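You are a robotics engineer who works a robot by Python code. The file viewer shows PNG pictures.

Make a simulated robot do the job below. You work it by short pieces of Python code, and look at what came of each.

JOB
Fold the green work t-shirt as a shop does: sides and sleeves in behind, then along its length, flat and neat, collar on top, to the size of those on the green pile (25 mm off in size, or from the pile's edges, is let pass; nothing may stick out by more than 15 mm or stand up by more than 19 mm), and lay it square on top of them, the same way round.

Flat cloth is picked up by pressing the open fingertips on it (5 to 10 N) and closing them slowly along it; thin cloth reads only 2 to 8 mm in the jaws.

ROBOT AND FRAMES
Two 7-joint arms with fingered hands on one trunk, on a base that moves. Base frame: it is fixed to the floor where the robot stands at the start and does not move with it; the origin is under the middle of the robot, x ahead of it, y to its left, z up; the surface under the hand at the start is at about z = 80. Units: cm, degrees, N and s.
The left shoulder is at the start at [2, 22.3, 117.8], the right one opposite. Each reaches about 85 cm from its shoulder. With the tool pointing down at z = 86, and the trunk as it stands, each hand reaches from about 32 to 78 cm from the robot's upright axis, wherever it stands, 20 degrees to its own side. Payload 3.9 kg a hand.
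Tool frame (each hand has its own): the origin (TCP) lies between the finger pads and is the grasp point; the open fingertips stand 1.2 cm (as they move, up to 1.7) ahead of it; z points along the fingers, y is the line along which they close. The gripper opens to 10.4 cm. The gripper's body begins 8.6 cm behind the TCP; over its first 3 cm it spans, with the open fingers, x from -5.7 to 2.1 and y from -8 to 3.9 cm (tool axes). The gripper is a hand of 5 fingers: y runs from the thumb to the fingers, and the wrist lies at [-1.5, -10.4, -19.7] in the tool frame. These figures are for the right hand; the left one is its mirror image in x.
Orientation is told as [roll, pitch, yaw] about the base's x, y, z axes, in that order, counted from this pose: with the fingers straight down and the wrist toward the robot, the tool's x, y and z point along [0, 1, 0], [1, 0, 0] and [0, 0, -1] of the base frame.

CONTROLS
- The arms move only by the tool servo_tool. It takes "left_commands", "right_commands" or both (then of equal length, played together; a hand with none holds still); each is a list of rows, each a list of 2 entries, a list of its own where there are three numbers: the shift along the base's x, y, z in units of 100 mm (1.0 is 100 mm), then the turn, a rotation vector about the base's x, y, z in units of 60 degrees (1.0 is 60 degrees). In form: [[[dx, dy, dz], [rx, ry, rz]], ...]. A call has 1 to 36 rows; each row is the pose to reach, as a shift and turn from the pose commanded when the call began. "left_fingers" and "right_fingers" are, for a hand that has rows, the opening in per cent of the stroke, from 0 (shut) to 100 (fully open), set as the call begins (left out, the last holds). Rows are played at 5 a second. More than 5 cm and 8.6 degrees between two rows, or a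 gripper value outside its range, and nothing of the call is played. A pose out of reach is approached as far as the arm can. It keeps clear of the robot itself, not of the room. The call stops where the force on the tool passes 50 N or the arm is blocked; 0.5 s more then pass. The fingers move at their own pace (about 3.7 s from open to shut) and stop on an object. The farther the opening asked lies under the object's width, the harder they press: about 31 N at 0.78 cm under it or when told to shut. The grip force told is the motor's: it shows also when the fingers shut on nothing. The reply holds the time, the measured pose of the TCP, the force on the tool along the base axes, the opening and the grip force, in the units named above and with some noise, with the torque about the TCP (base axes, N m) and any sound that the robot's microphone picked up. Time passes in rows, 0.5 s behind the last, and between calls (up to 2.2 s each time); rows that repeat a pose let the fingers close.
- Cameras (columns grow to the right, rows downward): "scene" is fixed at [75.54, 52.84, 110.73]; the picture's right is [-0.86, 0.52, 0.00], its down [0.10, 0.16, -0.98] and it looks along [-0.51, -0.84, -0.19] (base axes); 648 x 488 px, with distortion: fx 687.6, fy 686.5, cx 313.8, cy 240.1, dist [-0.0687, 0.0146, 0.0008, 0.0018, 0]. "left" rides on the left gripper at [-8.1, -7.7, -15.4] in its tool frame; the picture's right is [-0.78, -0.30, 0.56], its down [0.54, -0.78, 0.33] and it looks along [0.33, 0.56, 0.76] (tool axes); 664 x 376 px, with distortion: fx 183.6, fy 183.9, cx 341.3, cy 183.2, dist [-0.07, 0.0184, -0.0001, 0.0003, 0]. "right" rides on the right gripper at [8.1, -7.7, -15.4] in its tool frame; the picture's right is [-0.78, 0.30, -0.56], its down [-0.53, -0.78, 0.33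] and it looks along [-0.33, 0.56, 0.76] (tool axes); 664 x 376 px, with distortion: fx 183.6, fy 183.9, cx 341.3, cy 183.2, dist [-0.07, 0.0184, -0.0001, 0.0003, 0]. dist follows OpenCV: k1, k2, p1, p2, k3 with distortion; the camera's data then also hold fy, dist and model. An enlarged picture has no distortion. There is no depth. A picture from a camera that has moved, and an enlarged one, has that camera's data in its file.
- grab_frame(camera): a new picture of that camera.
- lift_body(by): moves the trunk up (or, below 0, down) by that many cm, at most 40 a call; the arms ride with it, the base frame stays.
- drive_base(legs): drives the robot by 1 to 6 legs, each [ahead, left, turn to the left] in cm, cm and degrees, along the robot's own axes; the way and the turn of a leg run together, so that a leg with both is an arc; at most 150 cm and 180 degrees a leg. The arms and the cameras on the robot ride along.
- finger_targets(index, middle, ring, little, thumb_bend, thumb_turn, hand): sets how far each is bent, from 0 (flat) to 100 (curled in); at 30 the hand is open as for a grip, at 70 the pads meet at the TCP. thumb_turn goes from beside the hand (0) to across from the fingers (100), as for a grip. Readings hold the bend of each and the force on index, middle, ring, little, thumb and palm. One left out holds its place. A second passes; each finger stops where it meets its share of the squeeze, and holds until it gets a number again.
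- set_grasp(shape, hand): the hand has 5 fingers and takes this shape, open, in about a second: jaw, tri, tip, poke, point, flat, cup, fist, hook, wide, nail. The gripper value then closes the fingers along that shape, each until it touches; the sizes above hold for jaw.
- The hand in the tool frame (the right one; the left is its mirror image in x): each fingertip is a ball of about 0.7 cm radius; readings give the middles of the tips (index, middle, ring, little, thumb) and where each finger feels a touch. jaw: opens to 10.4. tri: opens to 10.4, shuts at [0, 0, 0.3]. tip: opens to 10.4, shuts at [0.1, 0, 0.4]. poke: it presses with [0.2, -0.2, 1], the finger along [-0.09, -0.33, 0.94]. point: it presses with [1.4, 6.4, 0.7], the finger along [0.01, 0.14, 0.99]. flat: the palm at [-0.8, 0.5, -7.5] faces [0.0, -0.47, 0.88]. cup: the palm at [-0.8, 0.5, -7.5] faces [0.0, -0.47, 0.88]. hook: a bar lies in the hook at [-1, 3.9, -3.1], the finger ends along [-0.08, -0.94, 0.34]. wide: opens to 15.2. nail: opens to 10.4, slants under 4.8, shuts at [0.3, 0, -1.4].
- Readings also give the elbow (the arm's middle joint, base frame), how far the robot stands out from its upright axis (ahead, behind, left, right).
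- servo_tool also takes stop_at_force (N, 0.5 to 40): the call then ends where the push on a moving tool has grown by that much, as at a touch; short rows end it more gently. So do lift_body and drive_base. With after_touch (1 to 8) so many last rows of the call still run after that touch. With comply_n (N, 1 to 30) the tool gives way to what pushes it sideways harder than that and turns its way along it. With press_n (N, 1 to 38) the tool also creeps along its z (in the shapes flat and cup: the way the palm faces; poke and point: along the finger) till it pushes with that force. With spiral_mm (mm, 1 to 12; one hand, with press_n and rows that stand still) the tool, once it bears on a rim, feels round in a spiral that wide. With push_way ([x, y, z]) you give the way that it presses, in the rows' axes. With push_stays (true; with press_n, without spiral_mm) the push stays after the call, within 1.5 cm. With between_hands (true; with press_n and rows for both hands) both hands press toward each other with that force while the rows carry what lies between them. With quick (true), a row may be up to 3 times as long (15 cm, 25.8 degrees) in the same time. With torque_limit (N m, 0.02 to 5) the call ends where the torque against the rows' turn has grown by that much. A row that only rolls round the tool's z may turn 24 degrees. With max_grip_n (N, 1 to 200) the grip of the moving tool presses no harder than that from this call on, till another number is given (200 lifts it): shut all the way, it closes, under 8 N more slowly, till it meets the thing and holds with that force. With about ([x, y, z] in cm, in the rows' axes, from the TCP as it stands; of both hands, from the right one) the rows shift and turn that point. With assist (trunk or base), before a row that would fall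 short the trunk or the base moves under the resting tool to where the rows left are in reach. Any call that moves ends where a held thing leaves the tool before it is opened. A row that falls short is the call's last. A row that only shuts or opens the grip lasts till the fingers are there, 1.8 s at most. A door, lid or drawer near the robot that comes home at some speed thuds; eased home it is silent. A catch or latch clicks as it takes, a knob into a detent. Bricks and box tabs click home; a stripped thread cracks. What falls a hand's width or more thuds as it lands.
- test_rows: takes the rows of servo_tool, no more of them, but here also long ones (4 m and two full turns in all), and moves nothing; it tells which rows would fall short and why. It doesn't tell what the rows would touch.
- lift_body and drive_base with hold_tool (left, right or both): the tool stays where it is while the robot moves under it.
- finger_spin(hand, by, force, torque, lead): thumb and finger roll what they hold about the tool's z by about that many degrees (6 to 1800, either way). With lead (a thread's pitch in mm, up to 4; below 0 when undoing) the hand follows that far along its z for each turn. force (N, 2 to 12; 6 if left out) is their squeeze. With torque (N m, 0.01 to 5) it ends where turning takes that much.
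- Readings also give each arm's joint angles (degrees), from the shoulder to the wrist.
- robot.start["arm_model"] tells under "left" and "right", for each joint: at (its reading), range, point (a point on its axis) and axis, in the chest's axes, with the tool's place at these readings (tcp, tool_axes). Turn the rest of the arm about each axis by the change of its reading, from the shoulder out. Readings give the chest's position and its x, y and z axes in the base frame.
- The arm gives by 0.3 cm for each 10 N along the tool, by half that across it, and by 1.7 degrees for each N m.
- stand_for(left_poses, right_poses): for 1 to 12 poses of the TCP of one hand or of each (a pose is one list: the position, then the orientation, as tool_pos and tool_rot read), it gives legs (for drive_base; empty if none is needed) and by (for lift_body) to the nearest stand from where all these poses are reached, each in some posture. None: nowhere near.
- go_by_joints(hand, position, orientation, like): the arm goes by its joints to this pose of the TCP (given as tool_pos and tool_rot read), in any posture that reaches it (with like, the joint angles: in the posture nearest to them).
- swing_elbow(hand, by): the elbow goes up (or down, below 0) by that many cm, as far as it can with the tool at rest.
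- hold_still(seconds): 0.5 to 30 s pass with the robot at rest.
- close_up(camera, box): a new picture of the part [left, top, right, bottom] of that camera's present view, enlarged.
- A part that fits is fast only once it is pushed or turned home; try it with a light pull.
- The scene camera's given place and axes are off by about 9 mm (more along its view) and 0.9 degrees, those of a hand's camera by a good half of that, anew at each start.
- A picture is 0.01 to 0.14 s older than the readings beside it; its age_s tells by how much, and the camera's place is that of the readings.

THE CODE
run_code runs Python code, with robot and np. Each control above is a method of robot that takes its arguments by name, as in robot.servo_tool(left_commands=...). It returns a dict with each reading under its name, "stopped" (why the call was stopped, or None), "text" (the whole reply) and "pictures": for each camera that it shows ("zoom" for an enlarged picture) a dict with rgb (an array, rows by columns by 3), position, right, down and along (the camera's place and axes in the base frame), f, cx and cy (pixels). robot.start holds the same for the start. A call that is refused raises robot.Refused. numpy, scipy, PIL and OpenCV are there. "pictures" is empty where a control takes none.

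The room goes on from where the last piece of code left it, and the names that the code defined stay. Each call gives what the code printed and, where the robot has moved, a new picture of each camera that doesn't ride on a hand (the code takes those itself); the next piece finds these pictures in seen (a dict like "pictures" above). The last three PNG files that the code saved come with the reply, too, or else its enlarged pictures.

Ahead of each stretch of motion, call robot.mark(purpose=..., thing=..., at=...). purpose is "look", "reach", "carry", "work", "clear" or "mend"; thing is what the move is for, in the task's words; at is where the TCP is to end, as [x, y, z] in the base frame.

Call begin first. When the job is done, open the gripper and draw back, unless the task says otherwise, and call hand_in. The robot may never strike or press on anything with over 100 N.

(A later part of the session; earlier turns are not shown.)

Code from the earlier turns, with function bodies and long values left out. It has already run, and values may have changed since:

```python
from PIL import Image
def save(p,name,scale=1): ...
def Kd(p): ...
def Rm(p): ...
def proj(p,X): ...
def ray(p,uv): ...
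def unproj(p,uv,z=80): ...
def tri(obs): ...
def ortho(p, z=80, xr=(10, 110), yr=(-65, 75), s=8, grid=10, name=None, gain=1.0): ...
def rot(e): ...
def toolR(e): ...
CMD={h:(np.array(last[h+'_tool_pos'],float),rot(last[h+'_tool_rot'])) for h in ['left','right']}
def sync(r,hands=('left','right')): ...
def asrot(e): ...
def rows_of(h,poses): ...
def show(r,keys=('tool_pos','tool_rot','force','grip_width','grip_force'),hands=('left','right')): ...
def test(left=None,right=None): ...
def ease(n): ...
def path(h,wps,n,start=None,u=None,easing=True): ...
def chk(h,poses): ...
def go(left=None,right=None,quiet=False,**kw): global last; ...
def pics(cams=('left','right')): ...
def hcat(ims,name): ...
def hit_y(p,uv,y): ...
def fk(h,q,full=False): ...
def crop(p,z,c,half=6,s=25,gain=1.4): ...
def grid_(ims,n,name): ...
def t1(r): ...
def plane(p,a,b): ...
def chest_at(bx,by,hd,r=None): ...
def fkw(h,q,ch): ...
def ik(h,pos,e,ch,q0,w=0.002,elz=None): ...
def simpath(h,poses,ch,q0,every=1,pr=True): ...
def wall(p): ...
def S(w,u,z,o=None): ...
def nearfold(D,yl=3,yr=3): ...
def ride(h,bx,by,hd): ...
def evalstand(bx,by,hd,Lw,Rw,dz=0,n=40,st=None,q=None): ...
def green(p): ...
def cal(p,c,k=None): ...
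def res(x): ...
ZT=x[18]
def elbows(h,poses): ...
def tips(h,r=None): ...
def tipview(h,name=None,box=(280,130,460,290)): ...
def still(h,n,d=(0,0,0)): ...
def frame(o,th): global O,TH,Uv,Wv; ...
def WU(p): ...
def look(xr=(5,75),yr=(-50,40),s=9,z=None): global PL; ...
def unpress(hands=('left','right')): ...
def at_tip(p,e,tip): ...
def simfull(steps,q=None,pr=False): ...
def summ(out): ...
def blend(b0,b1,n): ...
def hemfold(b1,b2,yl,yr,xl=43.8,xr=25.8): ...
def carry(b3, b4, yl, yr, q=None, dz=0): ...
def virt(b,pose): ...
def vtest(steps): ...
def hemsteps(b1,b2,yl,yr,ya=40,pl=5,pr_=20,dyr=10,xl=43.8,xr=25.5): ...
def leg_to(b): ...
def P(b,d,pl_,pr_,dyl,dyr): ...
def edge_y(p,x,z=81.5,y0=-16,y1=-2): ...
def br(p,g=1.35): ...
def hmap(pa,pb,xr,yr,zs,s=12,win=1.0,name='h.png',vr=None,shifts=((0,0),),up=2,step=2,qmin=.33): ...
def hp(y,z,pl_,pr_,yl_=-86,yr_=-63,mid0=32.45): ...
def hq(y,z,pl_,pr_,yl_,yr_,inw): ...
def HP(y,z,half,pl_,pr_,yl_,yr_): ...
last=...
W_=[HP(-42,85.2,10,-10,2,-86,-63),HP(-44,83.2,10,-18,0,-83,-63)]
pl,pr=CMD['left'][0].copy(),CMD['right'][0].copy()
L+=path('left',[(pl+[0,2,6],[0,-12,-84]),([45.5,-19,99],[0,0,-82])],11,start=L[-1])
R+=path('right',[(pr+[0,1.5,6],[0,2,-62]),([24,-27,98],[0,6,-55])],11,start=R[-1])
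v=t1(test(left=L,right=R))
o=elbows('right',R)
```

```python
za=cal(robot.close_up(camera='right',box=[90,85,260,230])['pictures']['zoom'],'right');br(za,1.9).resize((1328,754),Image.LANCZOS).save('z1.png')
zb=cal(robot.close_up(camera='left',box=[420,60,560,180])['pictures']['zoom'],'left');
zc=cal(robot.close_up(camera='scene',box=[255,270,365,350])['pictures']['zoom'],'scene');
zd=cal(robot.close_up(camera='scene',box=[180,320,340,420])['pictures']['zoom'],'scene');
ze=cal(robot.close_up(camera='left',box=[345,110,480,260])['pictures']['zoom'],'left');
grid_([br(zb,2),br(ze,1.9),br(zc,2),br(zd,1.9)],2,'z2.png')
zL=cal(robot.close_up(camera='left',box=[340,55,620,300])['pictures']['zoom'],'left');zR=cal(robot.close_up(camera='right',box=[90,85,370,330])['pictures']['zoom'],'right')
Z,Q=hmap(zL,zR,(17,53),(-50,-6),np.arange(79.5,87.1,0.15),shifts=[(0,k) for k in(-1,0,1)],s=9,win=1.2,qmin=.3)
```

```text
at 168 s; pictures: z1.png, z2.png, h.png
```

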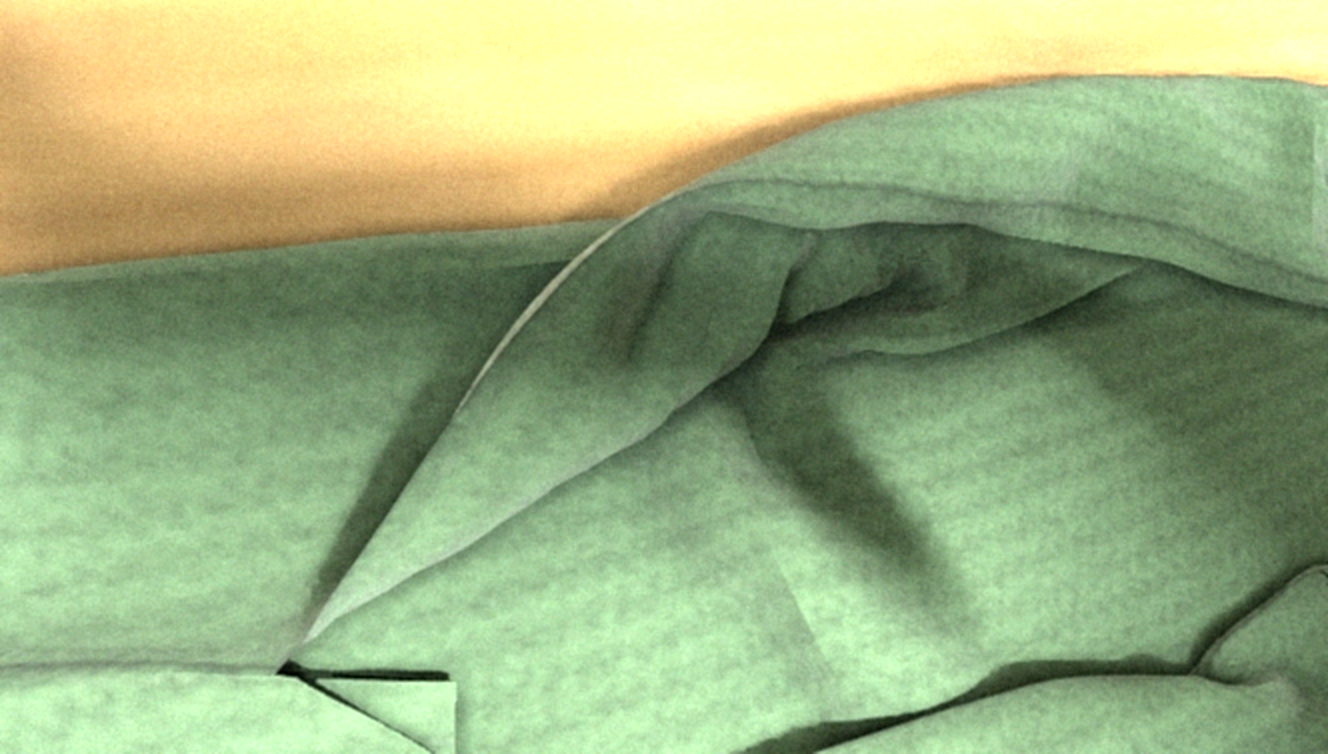

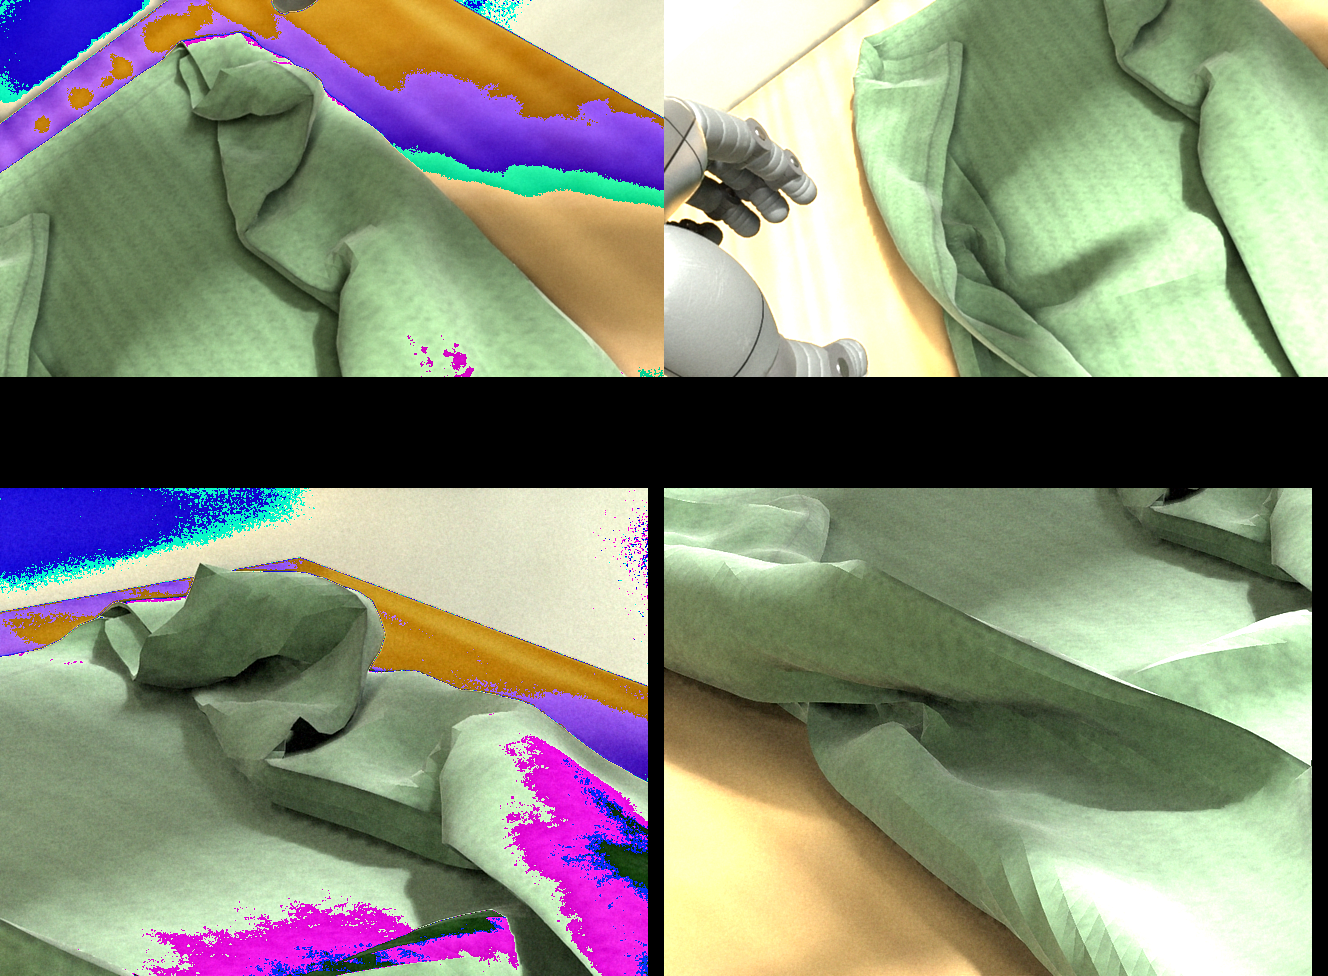

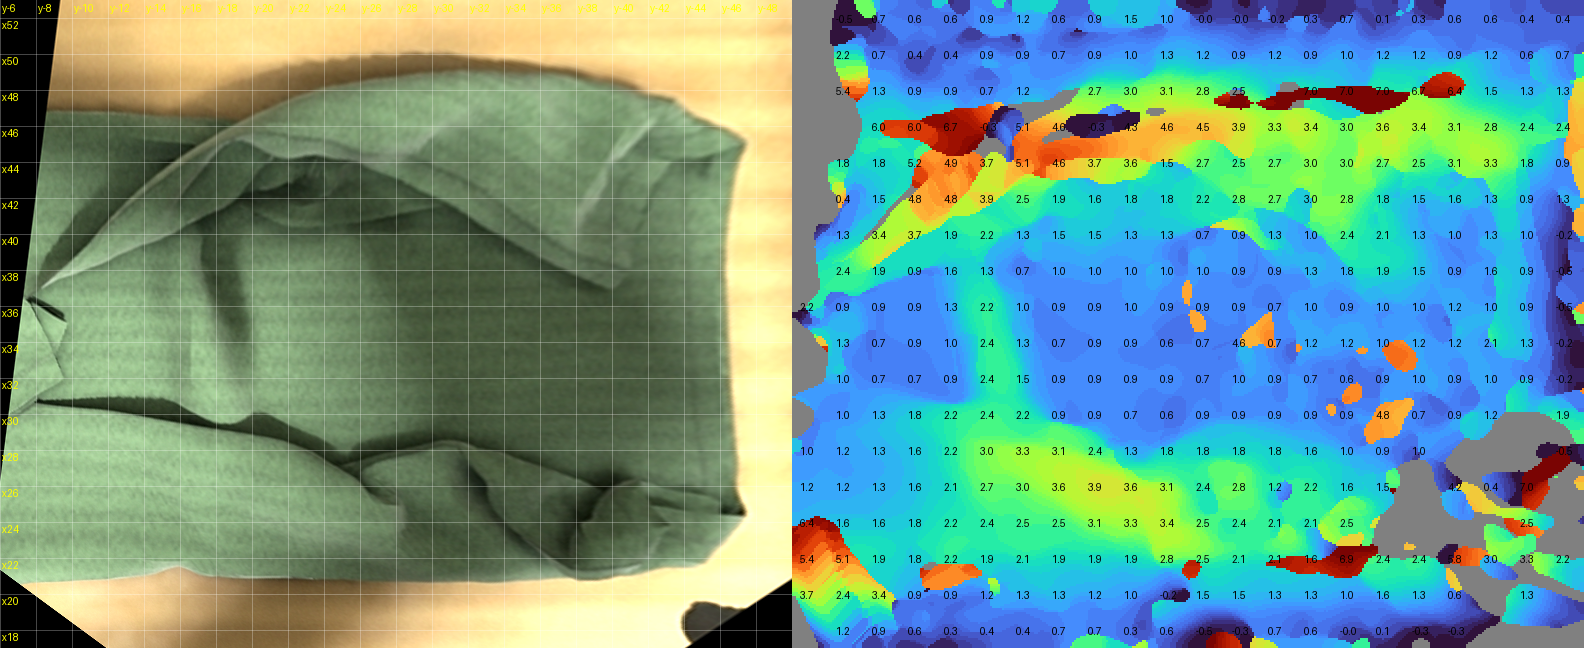

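```python
def br(p,g=1.35): return Image.fromarray((p['rgb']*float(g)).clip(0,255).astype(np.uint8))
eA=[0,0,-82];ga=np.array([33.5,-1.5,82.4])
L=path('left',[(ga+[2,-3,6],eA),(ga,eA)],10);R=path('right',[([33,-29,92],[0,12,-58])],10)
v=t1(test(left=L+[(ga+[-.2,8,0],eA)],right=R+[R[-1]]));print(chk('left',L),chk('right',R),v);o=elbows('right',R);o2=elbows('left',L+[(ga+[-.2,8,0],eA)])
if 'every row' in v and min(wall(x[2][3]) for x in o)>9.5:
    robot.mark(purpose='mend',thing='green work t-shirt',at=[float(v) for v in ga+[-.2,8,0]])
    r=go(left=L,right=R,left_fingers=60,right_fingers=45)
    r=go(left=still('left',6),press_n=6)
    r=go(left=path('left',[(CMD['left'][0]+[-.2,8,0],eA)],9),press_n=6)
    look(xr=(14,56),yr=(-48,12),s=14,z=81)
    br(robot.close_up(camera='scene',box=[120,250,560,488])['pictures']['zoom'],1.3).resize((1296,976),Image.LANCZOS).save('z1.png')
```

```text
[3.48 0.  ] [1.4  0.85] every row is in reach
right err 0.00 min wall 13.5 min elbow z 123.7 end elbow [  5.6 -41.6 123.7] q [ 100.   17. -112.   97.   71.  -75.  106.]
left err 0.00 min wall 77.9 min elbow z 113.8 end elbow [ 33.5  43.3 117.3] q [  65.   86. -106.  134.   39.  -27.   24.]
t 170.4 stopped None
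  left {'tool_pos': [33.49, -1.55, 82.39], 'tool_rot': [0.1, 0.0, -81.9], 'force': [-0.1, -0.1, 0.1], 'grip_width': 6.27, 'grip_force': 0.0}
  right {'tool_pos': [32.96, -29.12, 91.95], 'tool_rot': [-0.2, 12.3, -57.8], 'force': [-0.1, 0.2, 0.1], 'grip_width': 4.68, 'grip_force': 0.1}
t 172.1 stopped None
  left {'tool_pos': [33.52, -1.57, 81.64], 'tool_rot': [0.2, -0.3, -81.9], 'force': [-0.1, 0.2, 5.4], 'grip_width': 6.09, 'grip_force': 0.1}
  right {'tool_pos': [33.02, -29.14, 91.97], 'tool_rot': [-0.1, 12.2, -57.8], 'force': [0.1, 0.1, 0.2], 'grip_width': 4.68, 'grip_force': 0.1}
t 174.4 stopped None
  left {'tool_pos': [33.24, 6.28, 81.63], 'tool_rot': [0.1, -0.2, -82.2], 'force': [0.6, -2.9, 6.5], 'grip_width': 4.14, 'grip_force': 1.0}
  right {'tool_pos': [33.0, -29.16, 91.99], 'tool_rot': [-0.1, 12.2, -57.8], 'force': [0.2, 0.1, 0.1], 'grip_width': 4.68, 'grip_force': 0.1}
at 176 s; pictures: scene, g.png, o.png, z1.png
```

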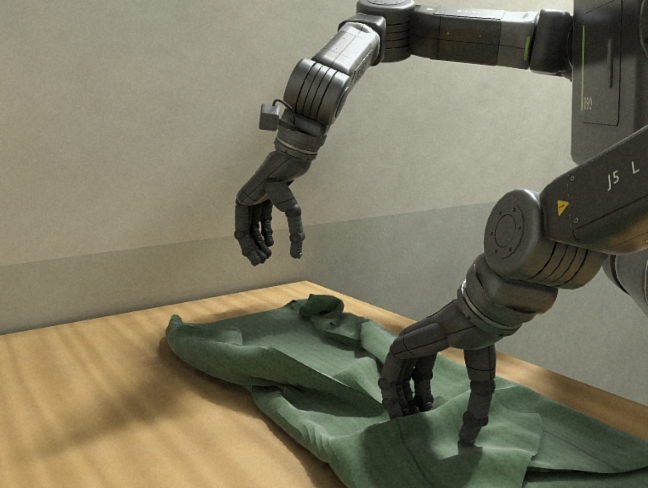

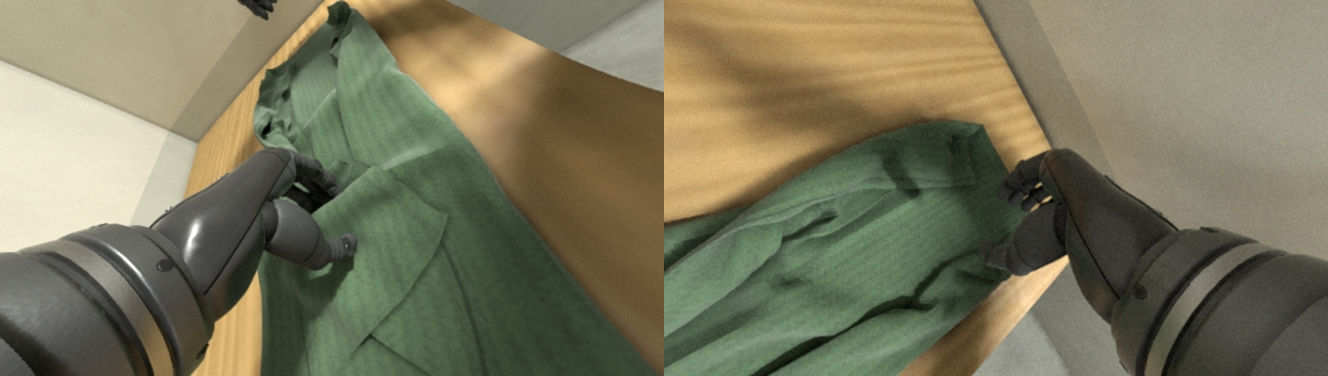

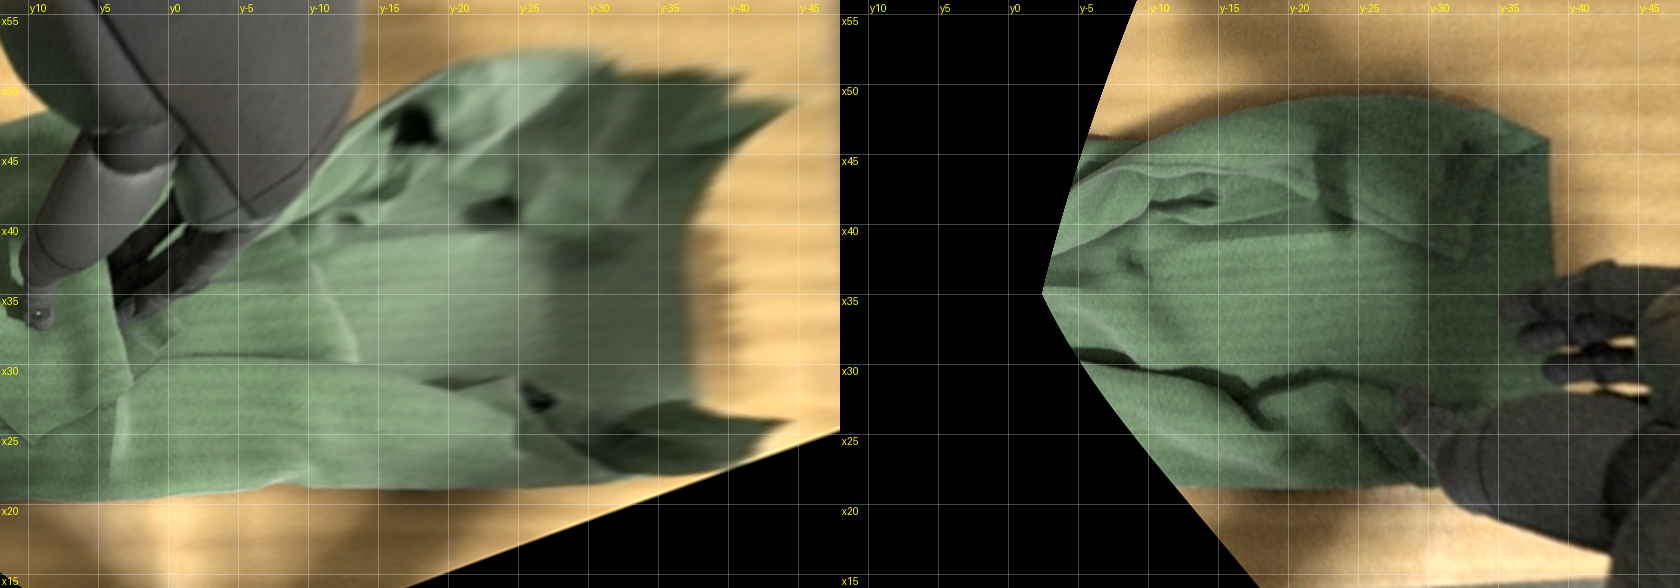

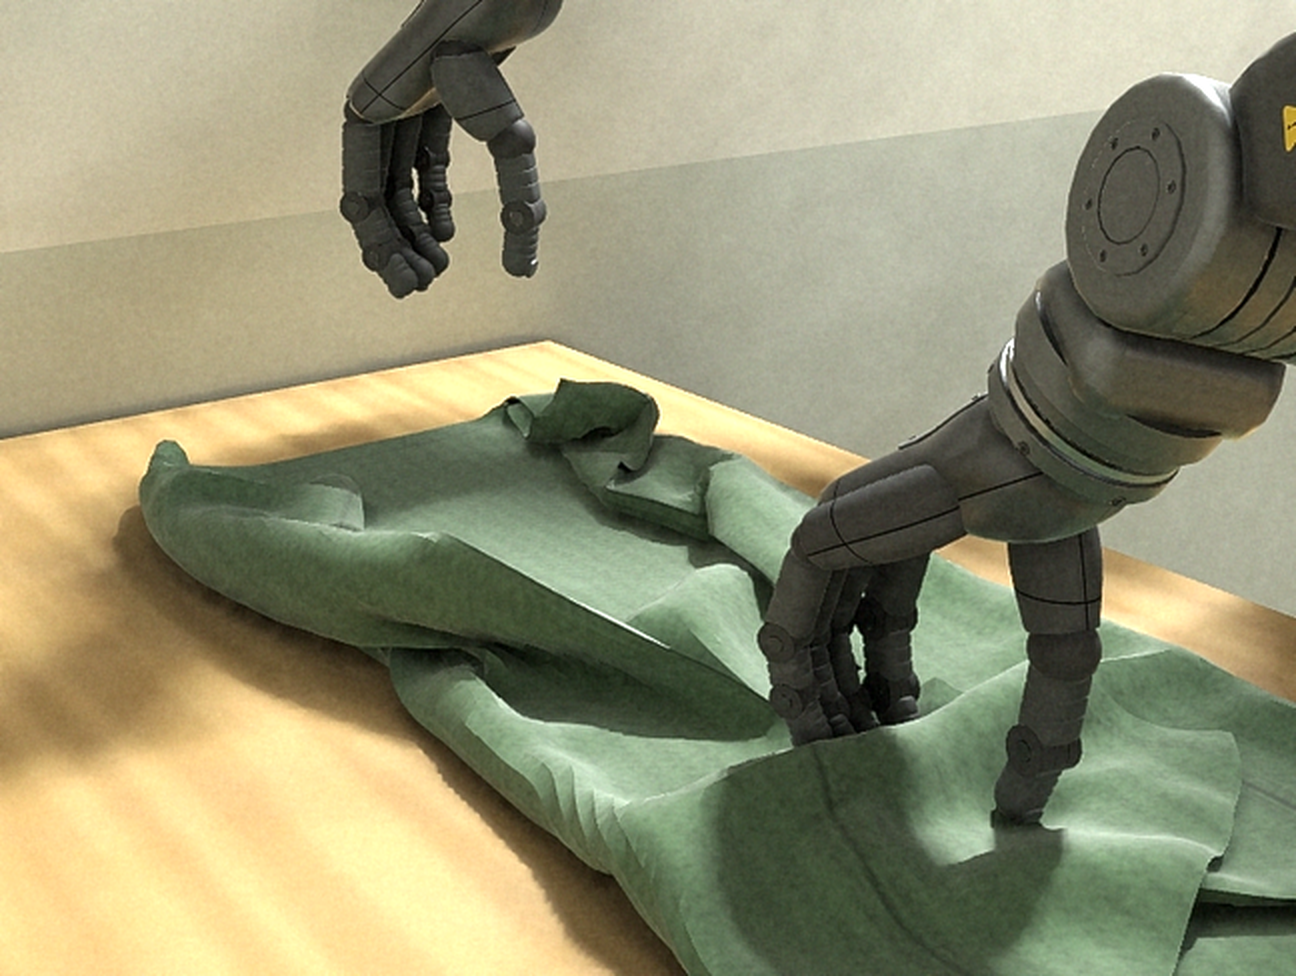

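```python
unpress(['left'])
eR=[0,0,-50];g=np.array([39.2,-30.4,81.55])
R=path('right',[(g+[-0.5,0,4],[0,2,-52]),(g,eR)],9)
v=t1(test(right=R+[([38.5,-39,84],[0,0,-55])]));print(chk('right',R),v);o=elbows('right',R)
if 'every row' in v:
    robot.mark(purpose='mend',thing='green work t-shirt',at=[float(v) for v in g])
    r=go(right=R,right_fingers=58)
    t0=tipview('right',box=(200,130,400,310))
    r=go(right=still('right',11),right_fingers=0)
    grid_([t0,tipview('right',box=(200,130,400,310)),br(robot.close_up(camera='scene',box=[150,270,350,400])['pictures']['zoom'],1.6)],2,'g.png')
```

```text
[1.78 2.43] every row is in reach
right err 0.00 min wall 16.0 min elbow z 117.2 end elbow [  9.7 -37.4 117.2] q [  89.    6. -122.   80.   51.  -63.  109.]
t 178.4 stopped None
  left {'tool_pos': [33.23, 6.31, 81.63], 'tool_rot': [0.1, -0.2, -82.1], 'force': [0.7, -2.4, 6.2], 'grip_width': 3.93, 'grip_force': 1.1}
  right {'tool_pos': [39.22, -30.53, 81.57], 'tool_rot': [0.2, 0.0, -50.2], 'force': [0.1, 0.6, 4.1], 'grip_width': 5.94, 'grip_force': 0.0}
t 184.2 stopped None
  left {'tool_pos': [33.22, 6.31, 81.63], 'tool_rot': [0.1, -0.2, -82.1], 'force': [0.3, -2.4, 6.5], 'grip_width': 3.93, 'grip_force': 0.4}
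  right {'tool_pos': [39.2, -30.52, 81.65], 'tool_rot': [0.3, 0.1, -50.2], 'force': [0.4, 0.6, 3.6], 'grip_width': 0.0, 'grip_force': 30.3}
at 185 s; pictures: scene, g.png
```

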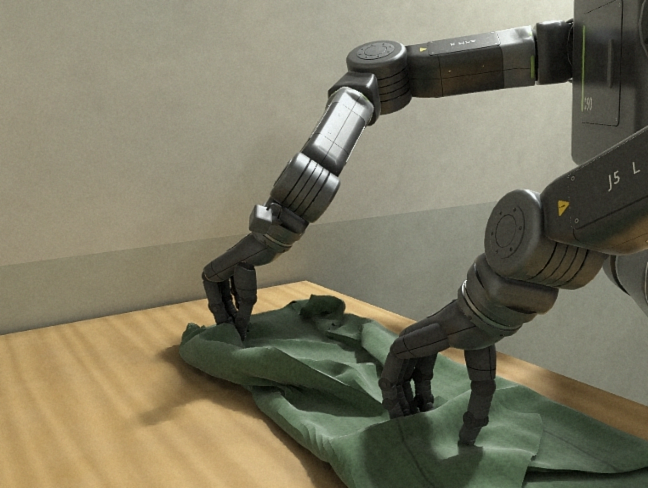

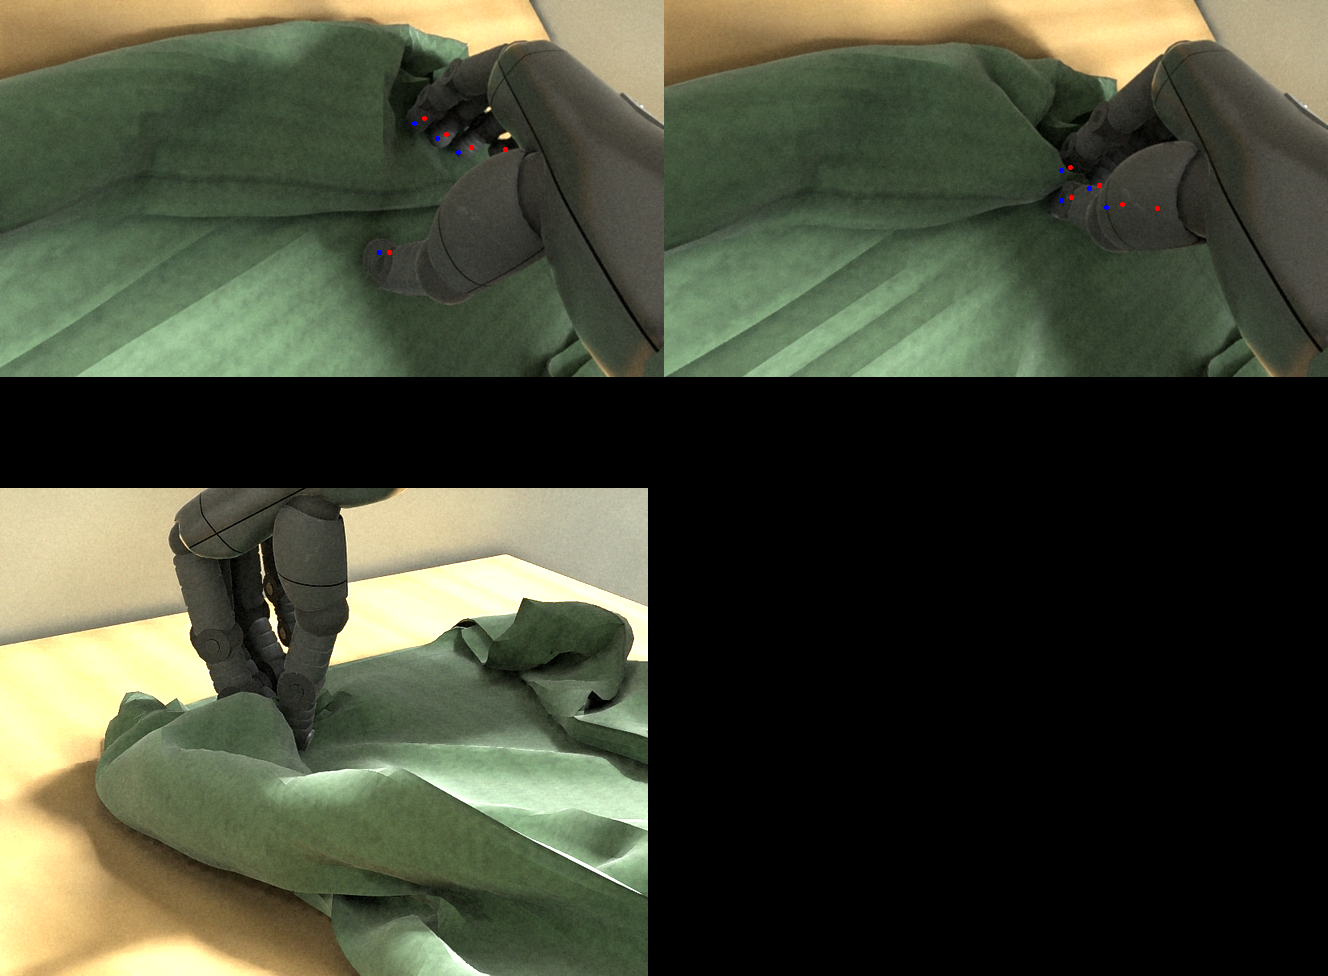

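```python
R=path('right',[(g+[-0.5,-1.5,4.5],[0,0,-52])],4)
r=go(right=R)
grid_([tipview('right',box=(60,80,400,310)),tipview('left',box=(290,0,470,130)),br(robot.close_up(camera='scene',box=[150,260,400,440])['pictures']['zoom'],1.6)],2,'g.png')
```

```text
t 186.5 stopped None
  left {'tool_pos': [33.22, 6.29, 81.63], 'tool_rot': [0.1, -0.2, -82.2], 'force': [0.6, -2.5, 6.6], 'grip_width': 3.93, 'grip_force': 0.8}
  right {'tool_pos': [38.65, -32.09, 85.97], 'tool_rot': [0.2, 0.3, -52.0], 'force': [-0.1, 1.0, -0.4], 'grip_width': 0.0, 'grip_force': 30.8}
at 187 s; pictures: scene, g.png
```

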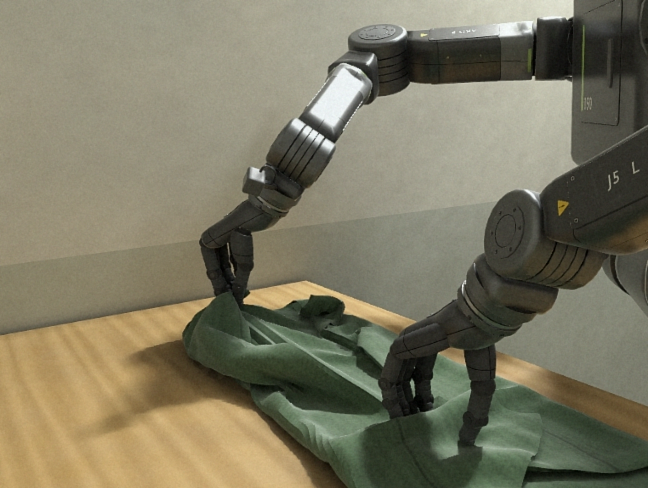

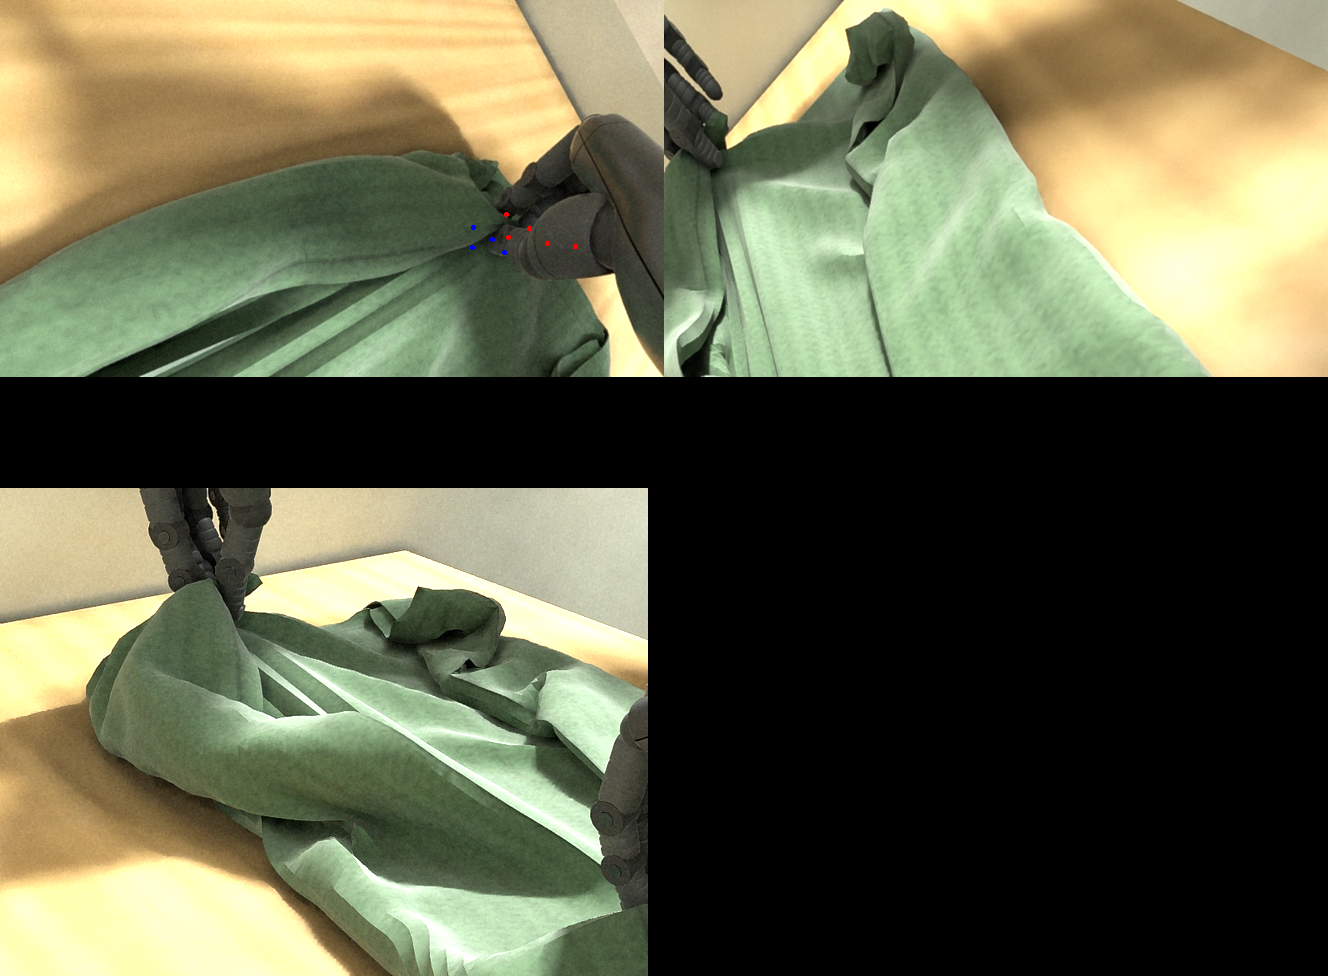

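```python
look(xr=(10,60),yr=(-50,35),s=9)
sc=robot.grab_frame(camera='scene')['pictures']['scene']
z=robot.close_up(camera='scene',box=[100,230,480,430])['pictures']['zoom']
Image.fromarray((z['rgb']*1.2).clip(0,255).astype(np.uint8)).save('s.png')
```

```text
at 187 s; pictures: g.png, o.png, s.png
```

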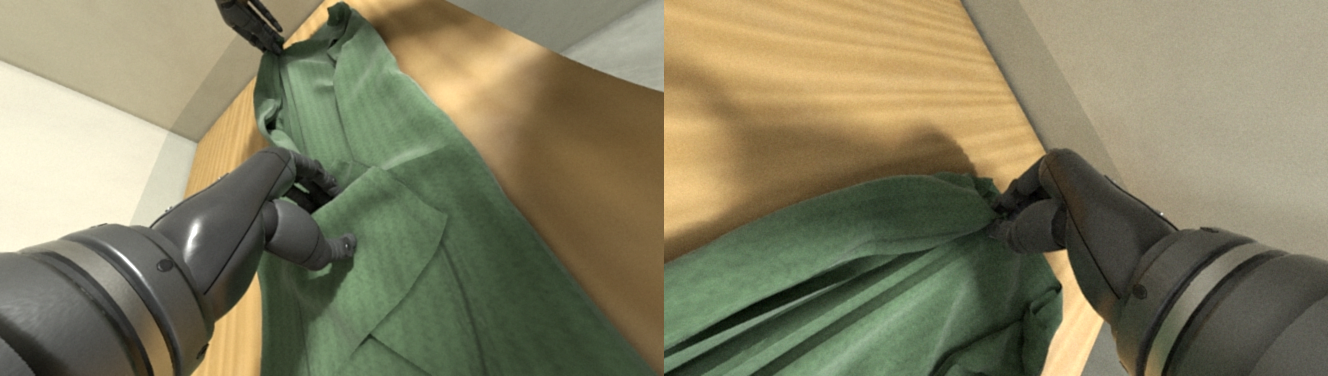

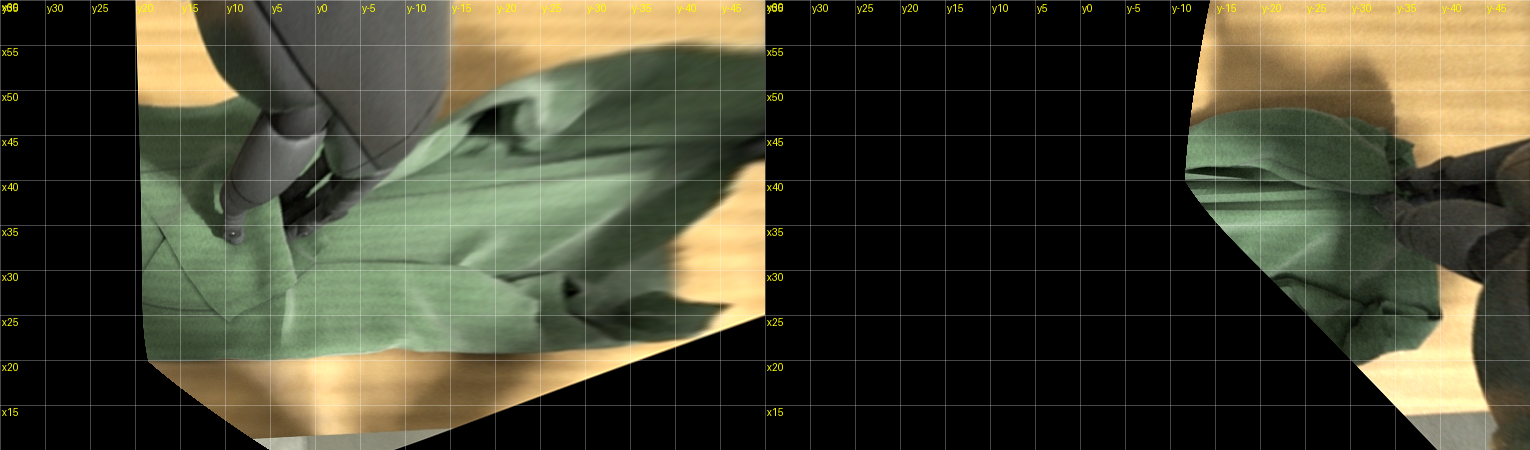

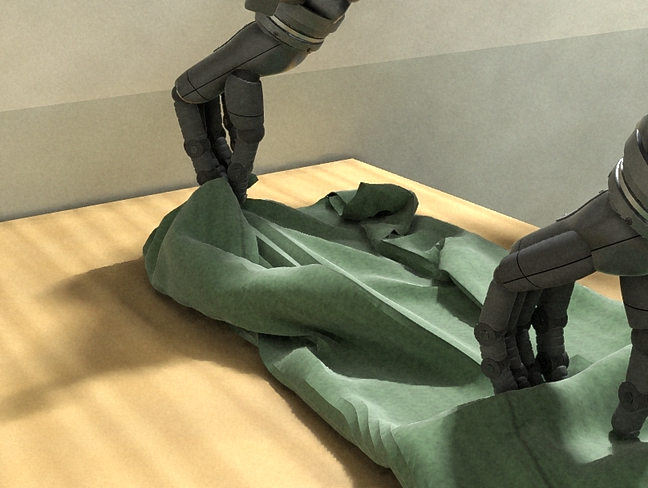

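```python
a=robot.close_up(camera='right',box=[200,130,420,290])['pictures']['zoom']
br(a,1.7).save('a.png')
b=robot.close_up(camera='left',box=[230,0,430,160])['pictures']['zoom']
br(b,1.4).save('b.png')
c=robot.close_up(camera='scene',box=[170,285,370,405])['pictures']['zoom']
br(c,1.5).save('c.png')
print(a['rgb'].shape,b['rgb'].shape,c['rgb'].shape)
```

```text
(377, 664, 3) (377, 664, 3) (488, 648, 3)
at 187 s; pictures: a.png, b.png, c.png
```

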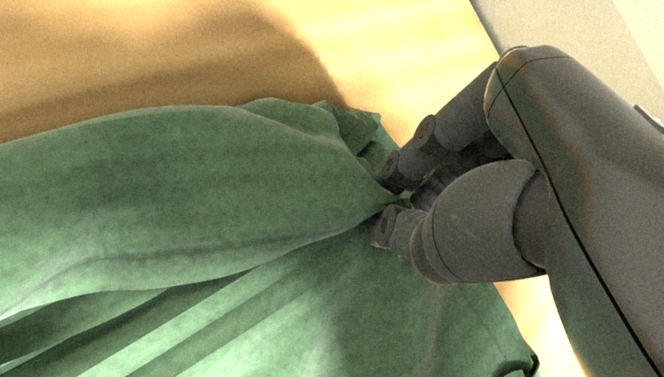

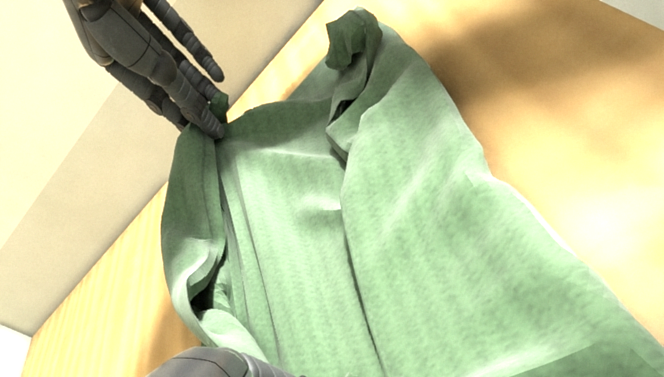

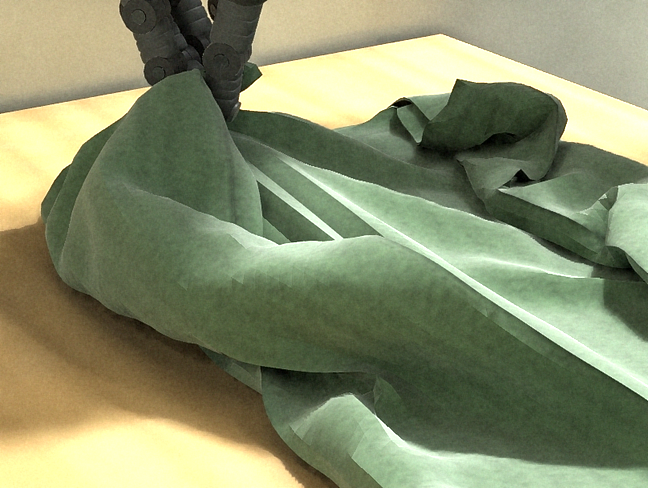

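```python
robot.mark(purpose='mend',thing='far side flap of the t-shirt',at=[38.2,-40,85])
R=path('right',[((38.2,-40,85.0),[0,0,-52])],10,easing=False)
elbows('right',R)
r=go(right=R,max_grip_n=1,stop_at_force=3)
print(r['right_finger forces'],r['right_fingertips'],r['left_fingertips'])
a=robot.close_up(camera='right',box=[200,130,420,290])['pictures']['zoom']
br(a,1.7).save('a.png')
b=robot.close_up(camera='left',box=[230,0,430,160])['pictures']['zoom']
br(b,1.4).save('b.png')
c=robot.close_up(camera='scene',box=[150,270,400,420])['pictures']['zoom']
br(c,1.5).save('c.png')
```

```text
right err 0.00 min wall 15.0 min elbow z 118.5 end elbow [  5.2 -41.9 118.5] q [  91.   18. -117.   79.   53.  -60.   97.]
t 190.7 stopped None
  left {'tool_pos': [33.23, 6.29, 81.63], 'tool_rot': [0.1, -0.2, -82.2], 'force': [0.2, -2.7, 6.5], 'grip_width': 3.9, 'grip_force': 0.4}
  right {'tool_pos': [38.17, -40.13, 84.94], 'tool_rot': [0.1, 0.4, -51.9], 'force': [0.0, 2.4, -0.1], 'grip_width': 0.0, 'grip_force': 0.6}
[0.0, 0.0, 0.0, 0.0, 0.1, 0.0] [[0.69, 0.34, 0.45], [-1.21, 0.36, 0.48], [-2.84, -0.07, 0.01], [-4.27, 0.19, -1.2], [0.04, -1.25, 0.45]] [[-0.6, 2.83, 0.39], [1.09, 2.79, 0.39], [2.69, 2.29, -0.11], [4.34, 2.42, -1.16], [-0.02, -2.47, 0.32]]
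at 191 s; pictures: scene, a.png, b.png, c.png
```

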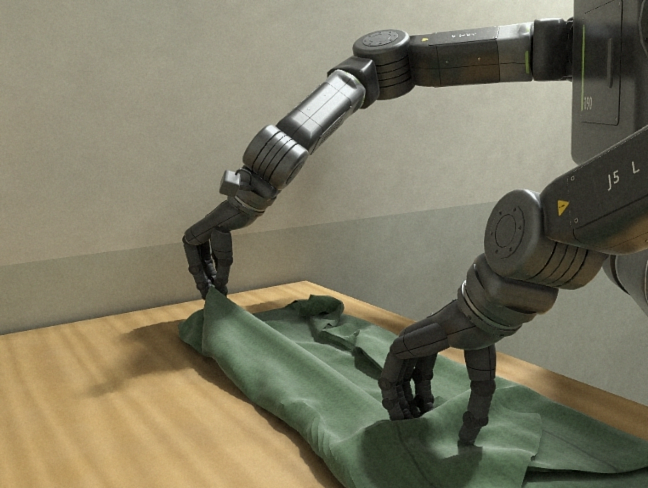

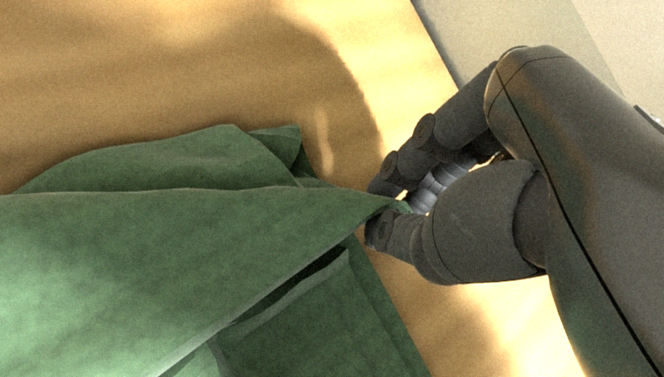

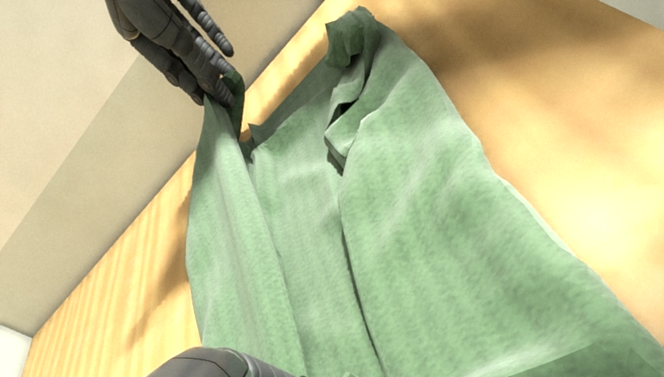

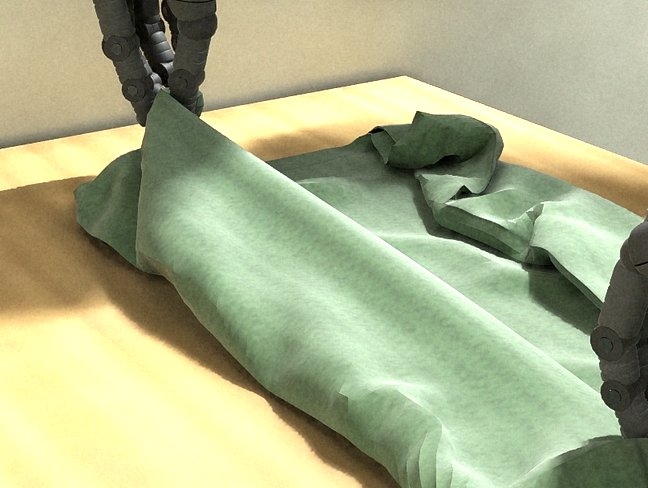

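```python
look(xr=(12,58),yr=(-50,10),s=12)
c=robot.close_up(camera='scene',box=[150,270,480,488])['pictures']['zoom']
c=cal(c,'scene')
ortho(c,z=ZT,xr=(12,58),yr=(-50,10),s=12,grid=5,gain=1.3,name='s.png')
print(last['right_force'],robot.grab_frame(camera='right')['right_force'] if 'right_force' in robot.grab_frame(camera='right') else None)
```

```text
[0.0, 2.4, -0.1] None
at 191 s; pictures: g.png, o.png, s.png
```

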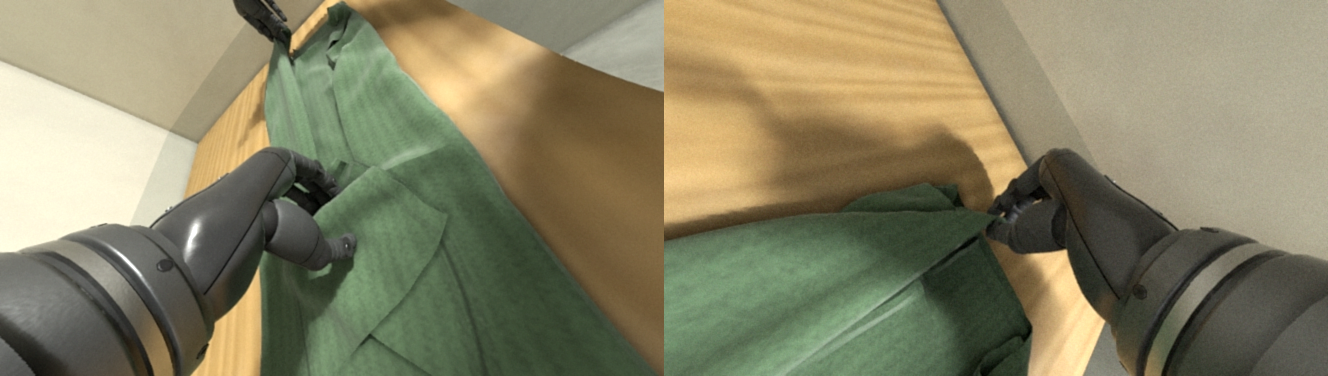

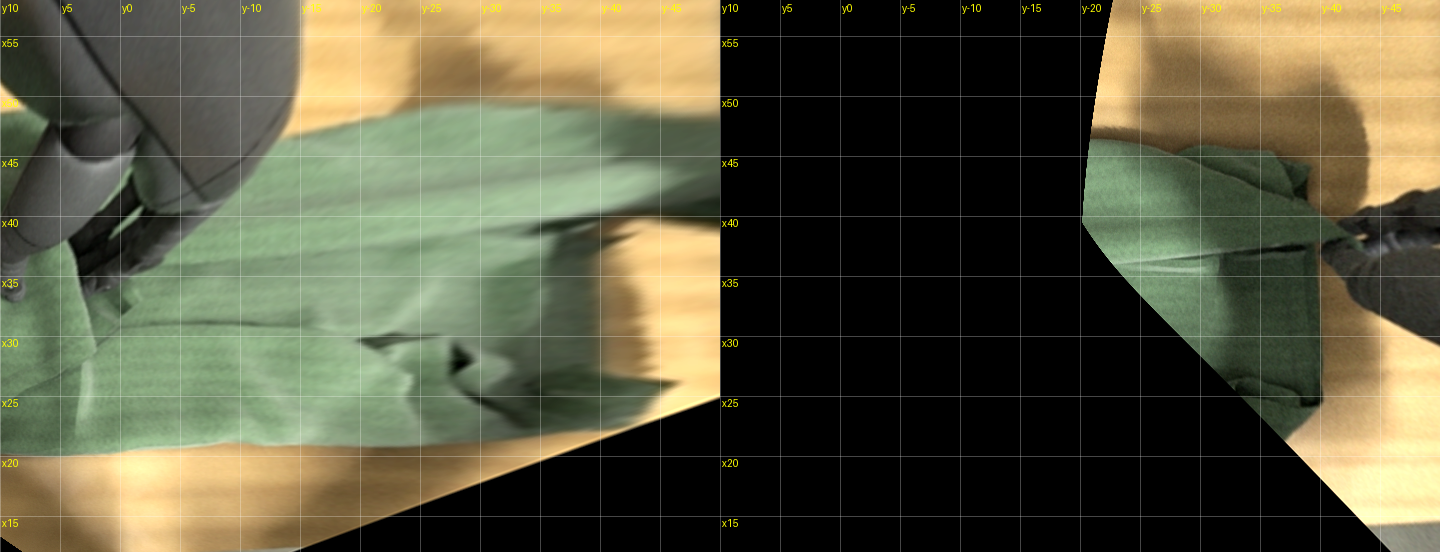

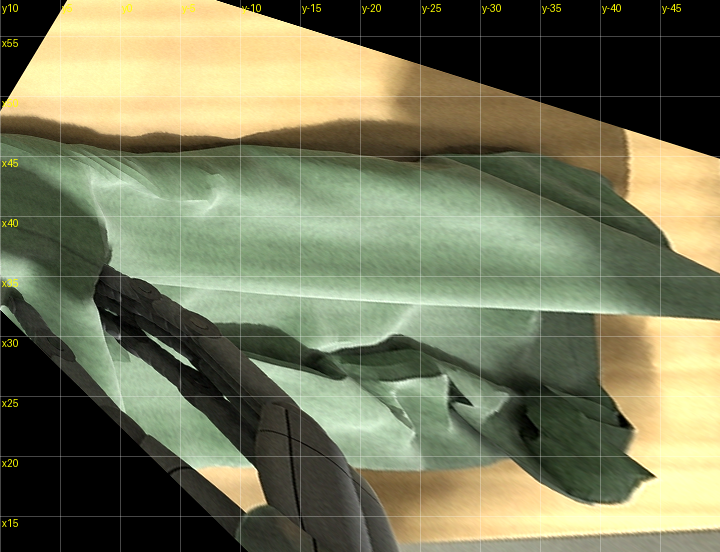

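```python
robot.mark(purpose='mend',thing='far side flap of the t-shirt',at=[36.6,-40.2,81.9])
R=path('right',[((36.6,-40.2,81.9),[0,0,-52])],5)
r=go(right=R,stop_at_force=5)
a=robot.close_up(camera='right',box=[200,130,420,290])['pictures']['zoom']
br(a,1.7).save('a.png')
b=robot.close_up(camera='left',box=[230,0,430,160])['pictures']['zoom']
br(b,1.4).save('b.png')
c=robot.close_up(camera='scene',box=[150,270,400,420])['pictures']['zoom']
br(c,1.5).save('c.png')
```

```text
t 192.6 stopped None
  left {'tool_pos': [33.23, 6.29, 81.63], 'tool_rot': [0.1, -0.2, -82.2], 'force': [0.4, -2.6, 6.6], 'grip_width': 3.9, 'grip_force': 0.2}
  right {'tool_pos': [36.62, -40.28, 81.86], 'tool_rot': [0.1, 0.4, -51.9], 'force': [0.1, 2.5, 1.2], 'grip_width': 0.0, 'grip_force': 1.5}
at 193 s; pictures: scene, a.png, b.png, c.png
```

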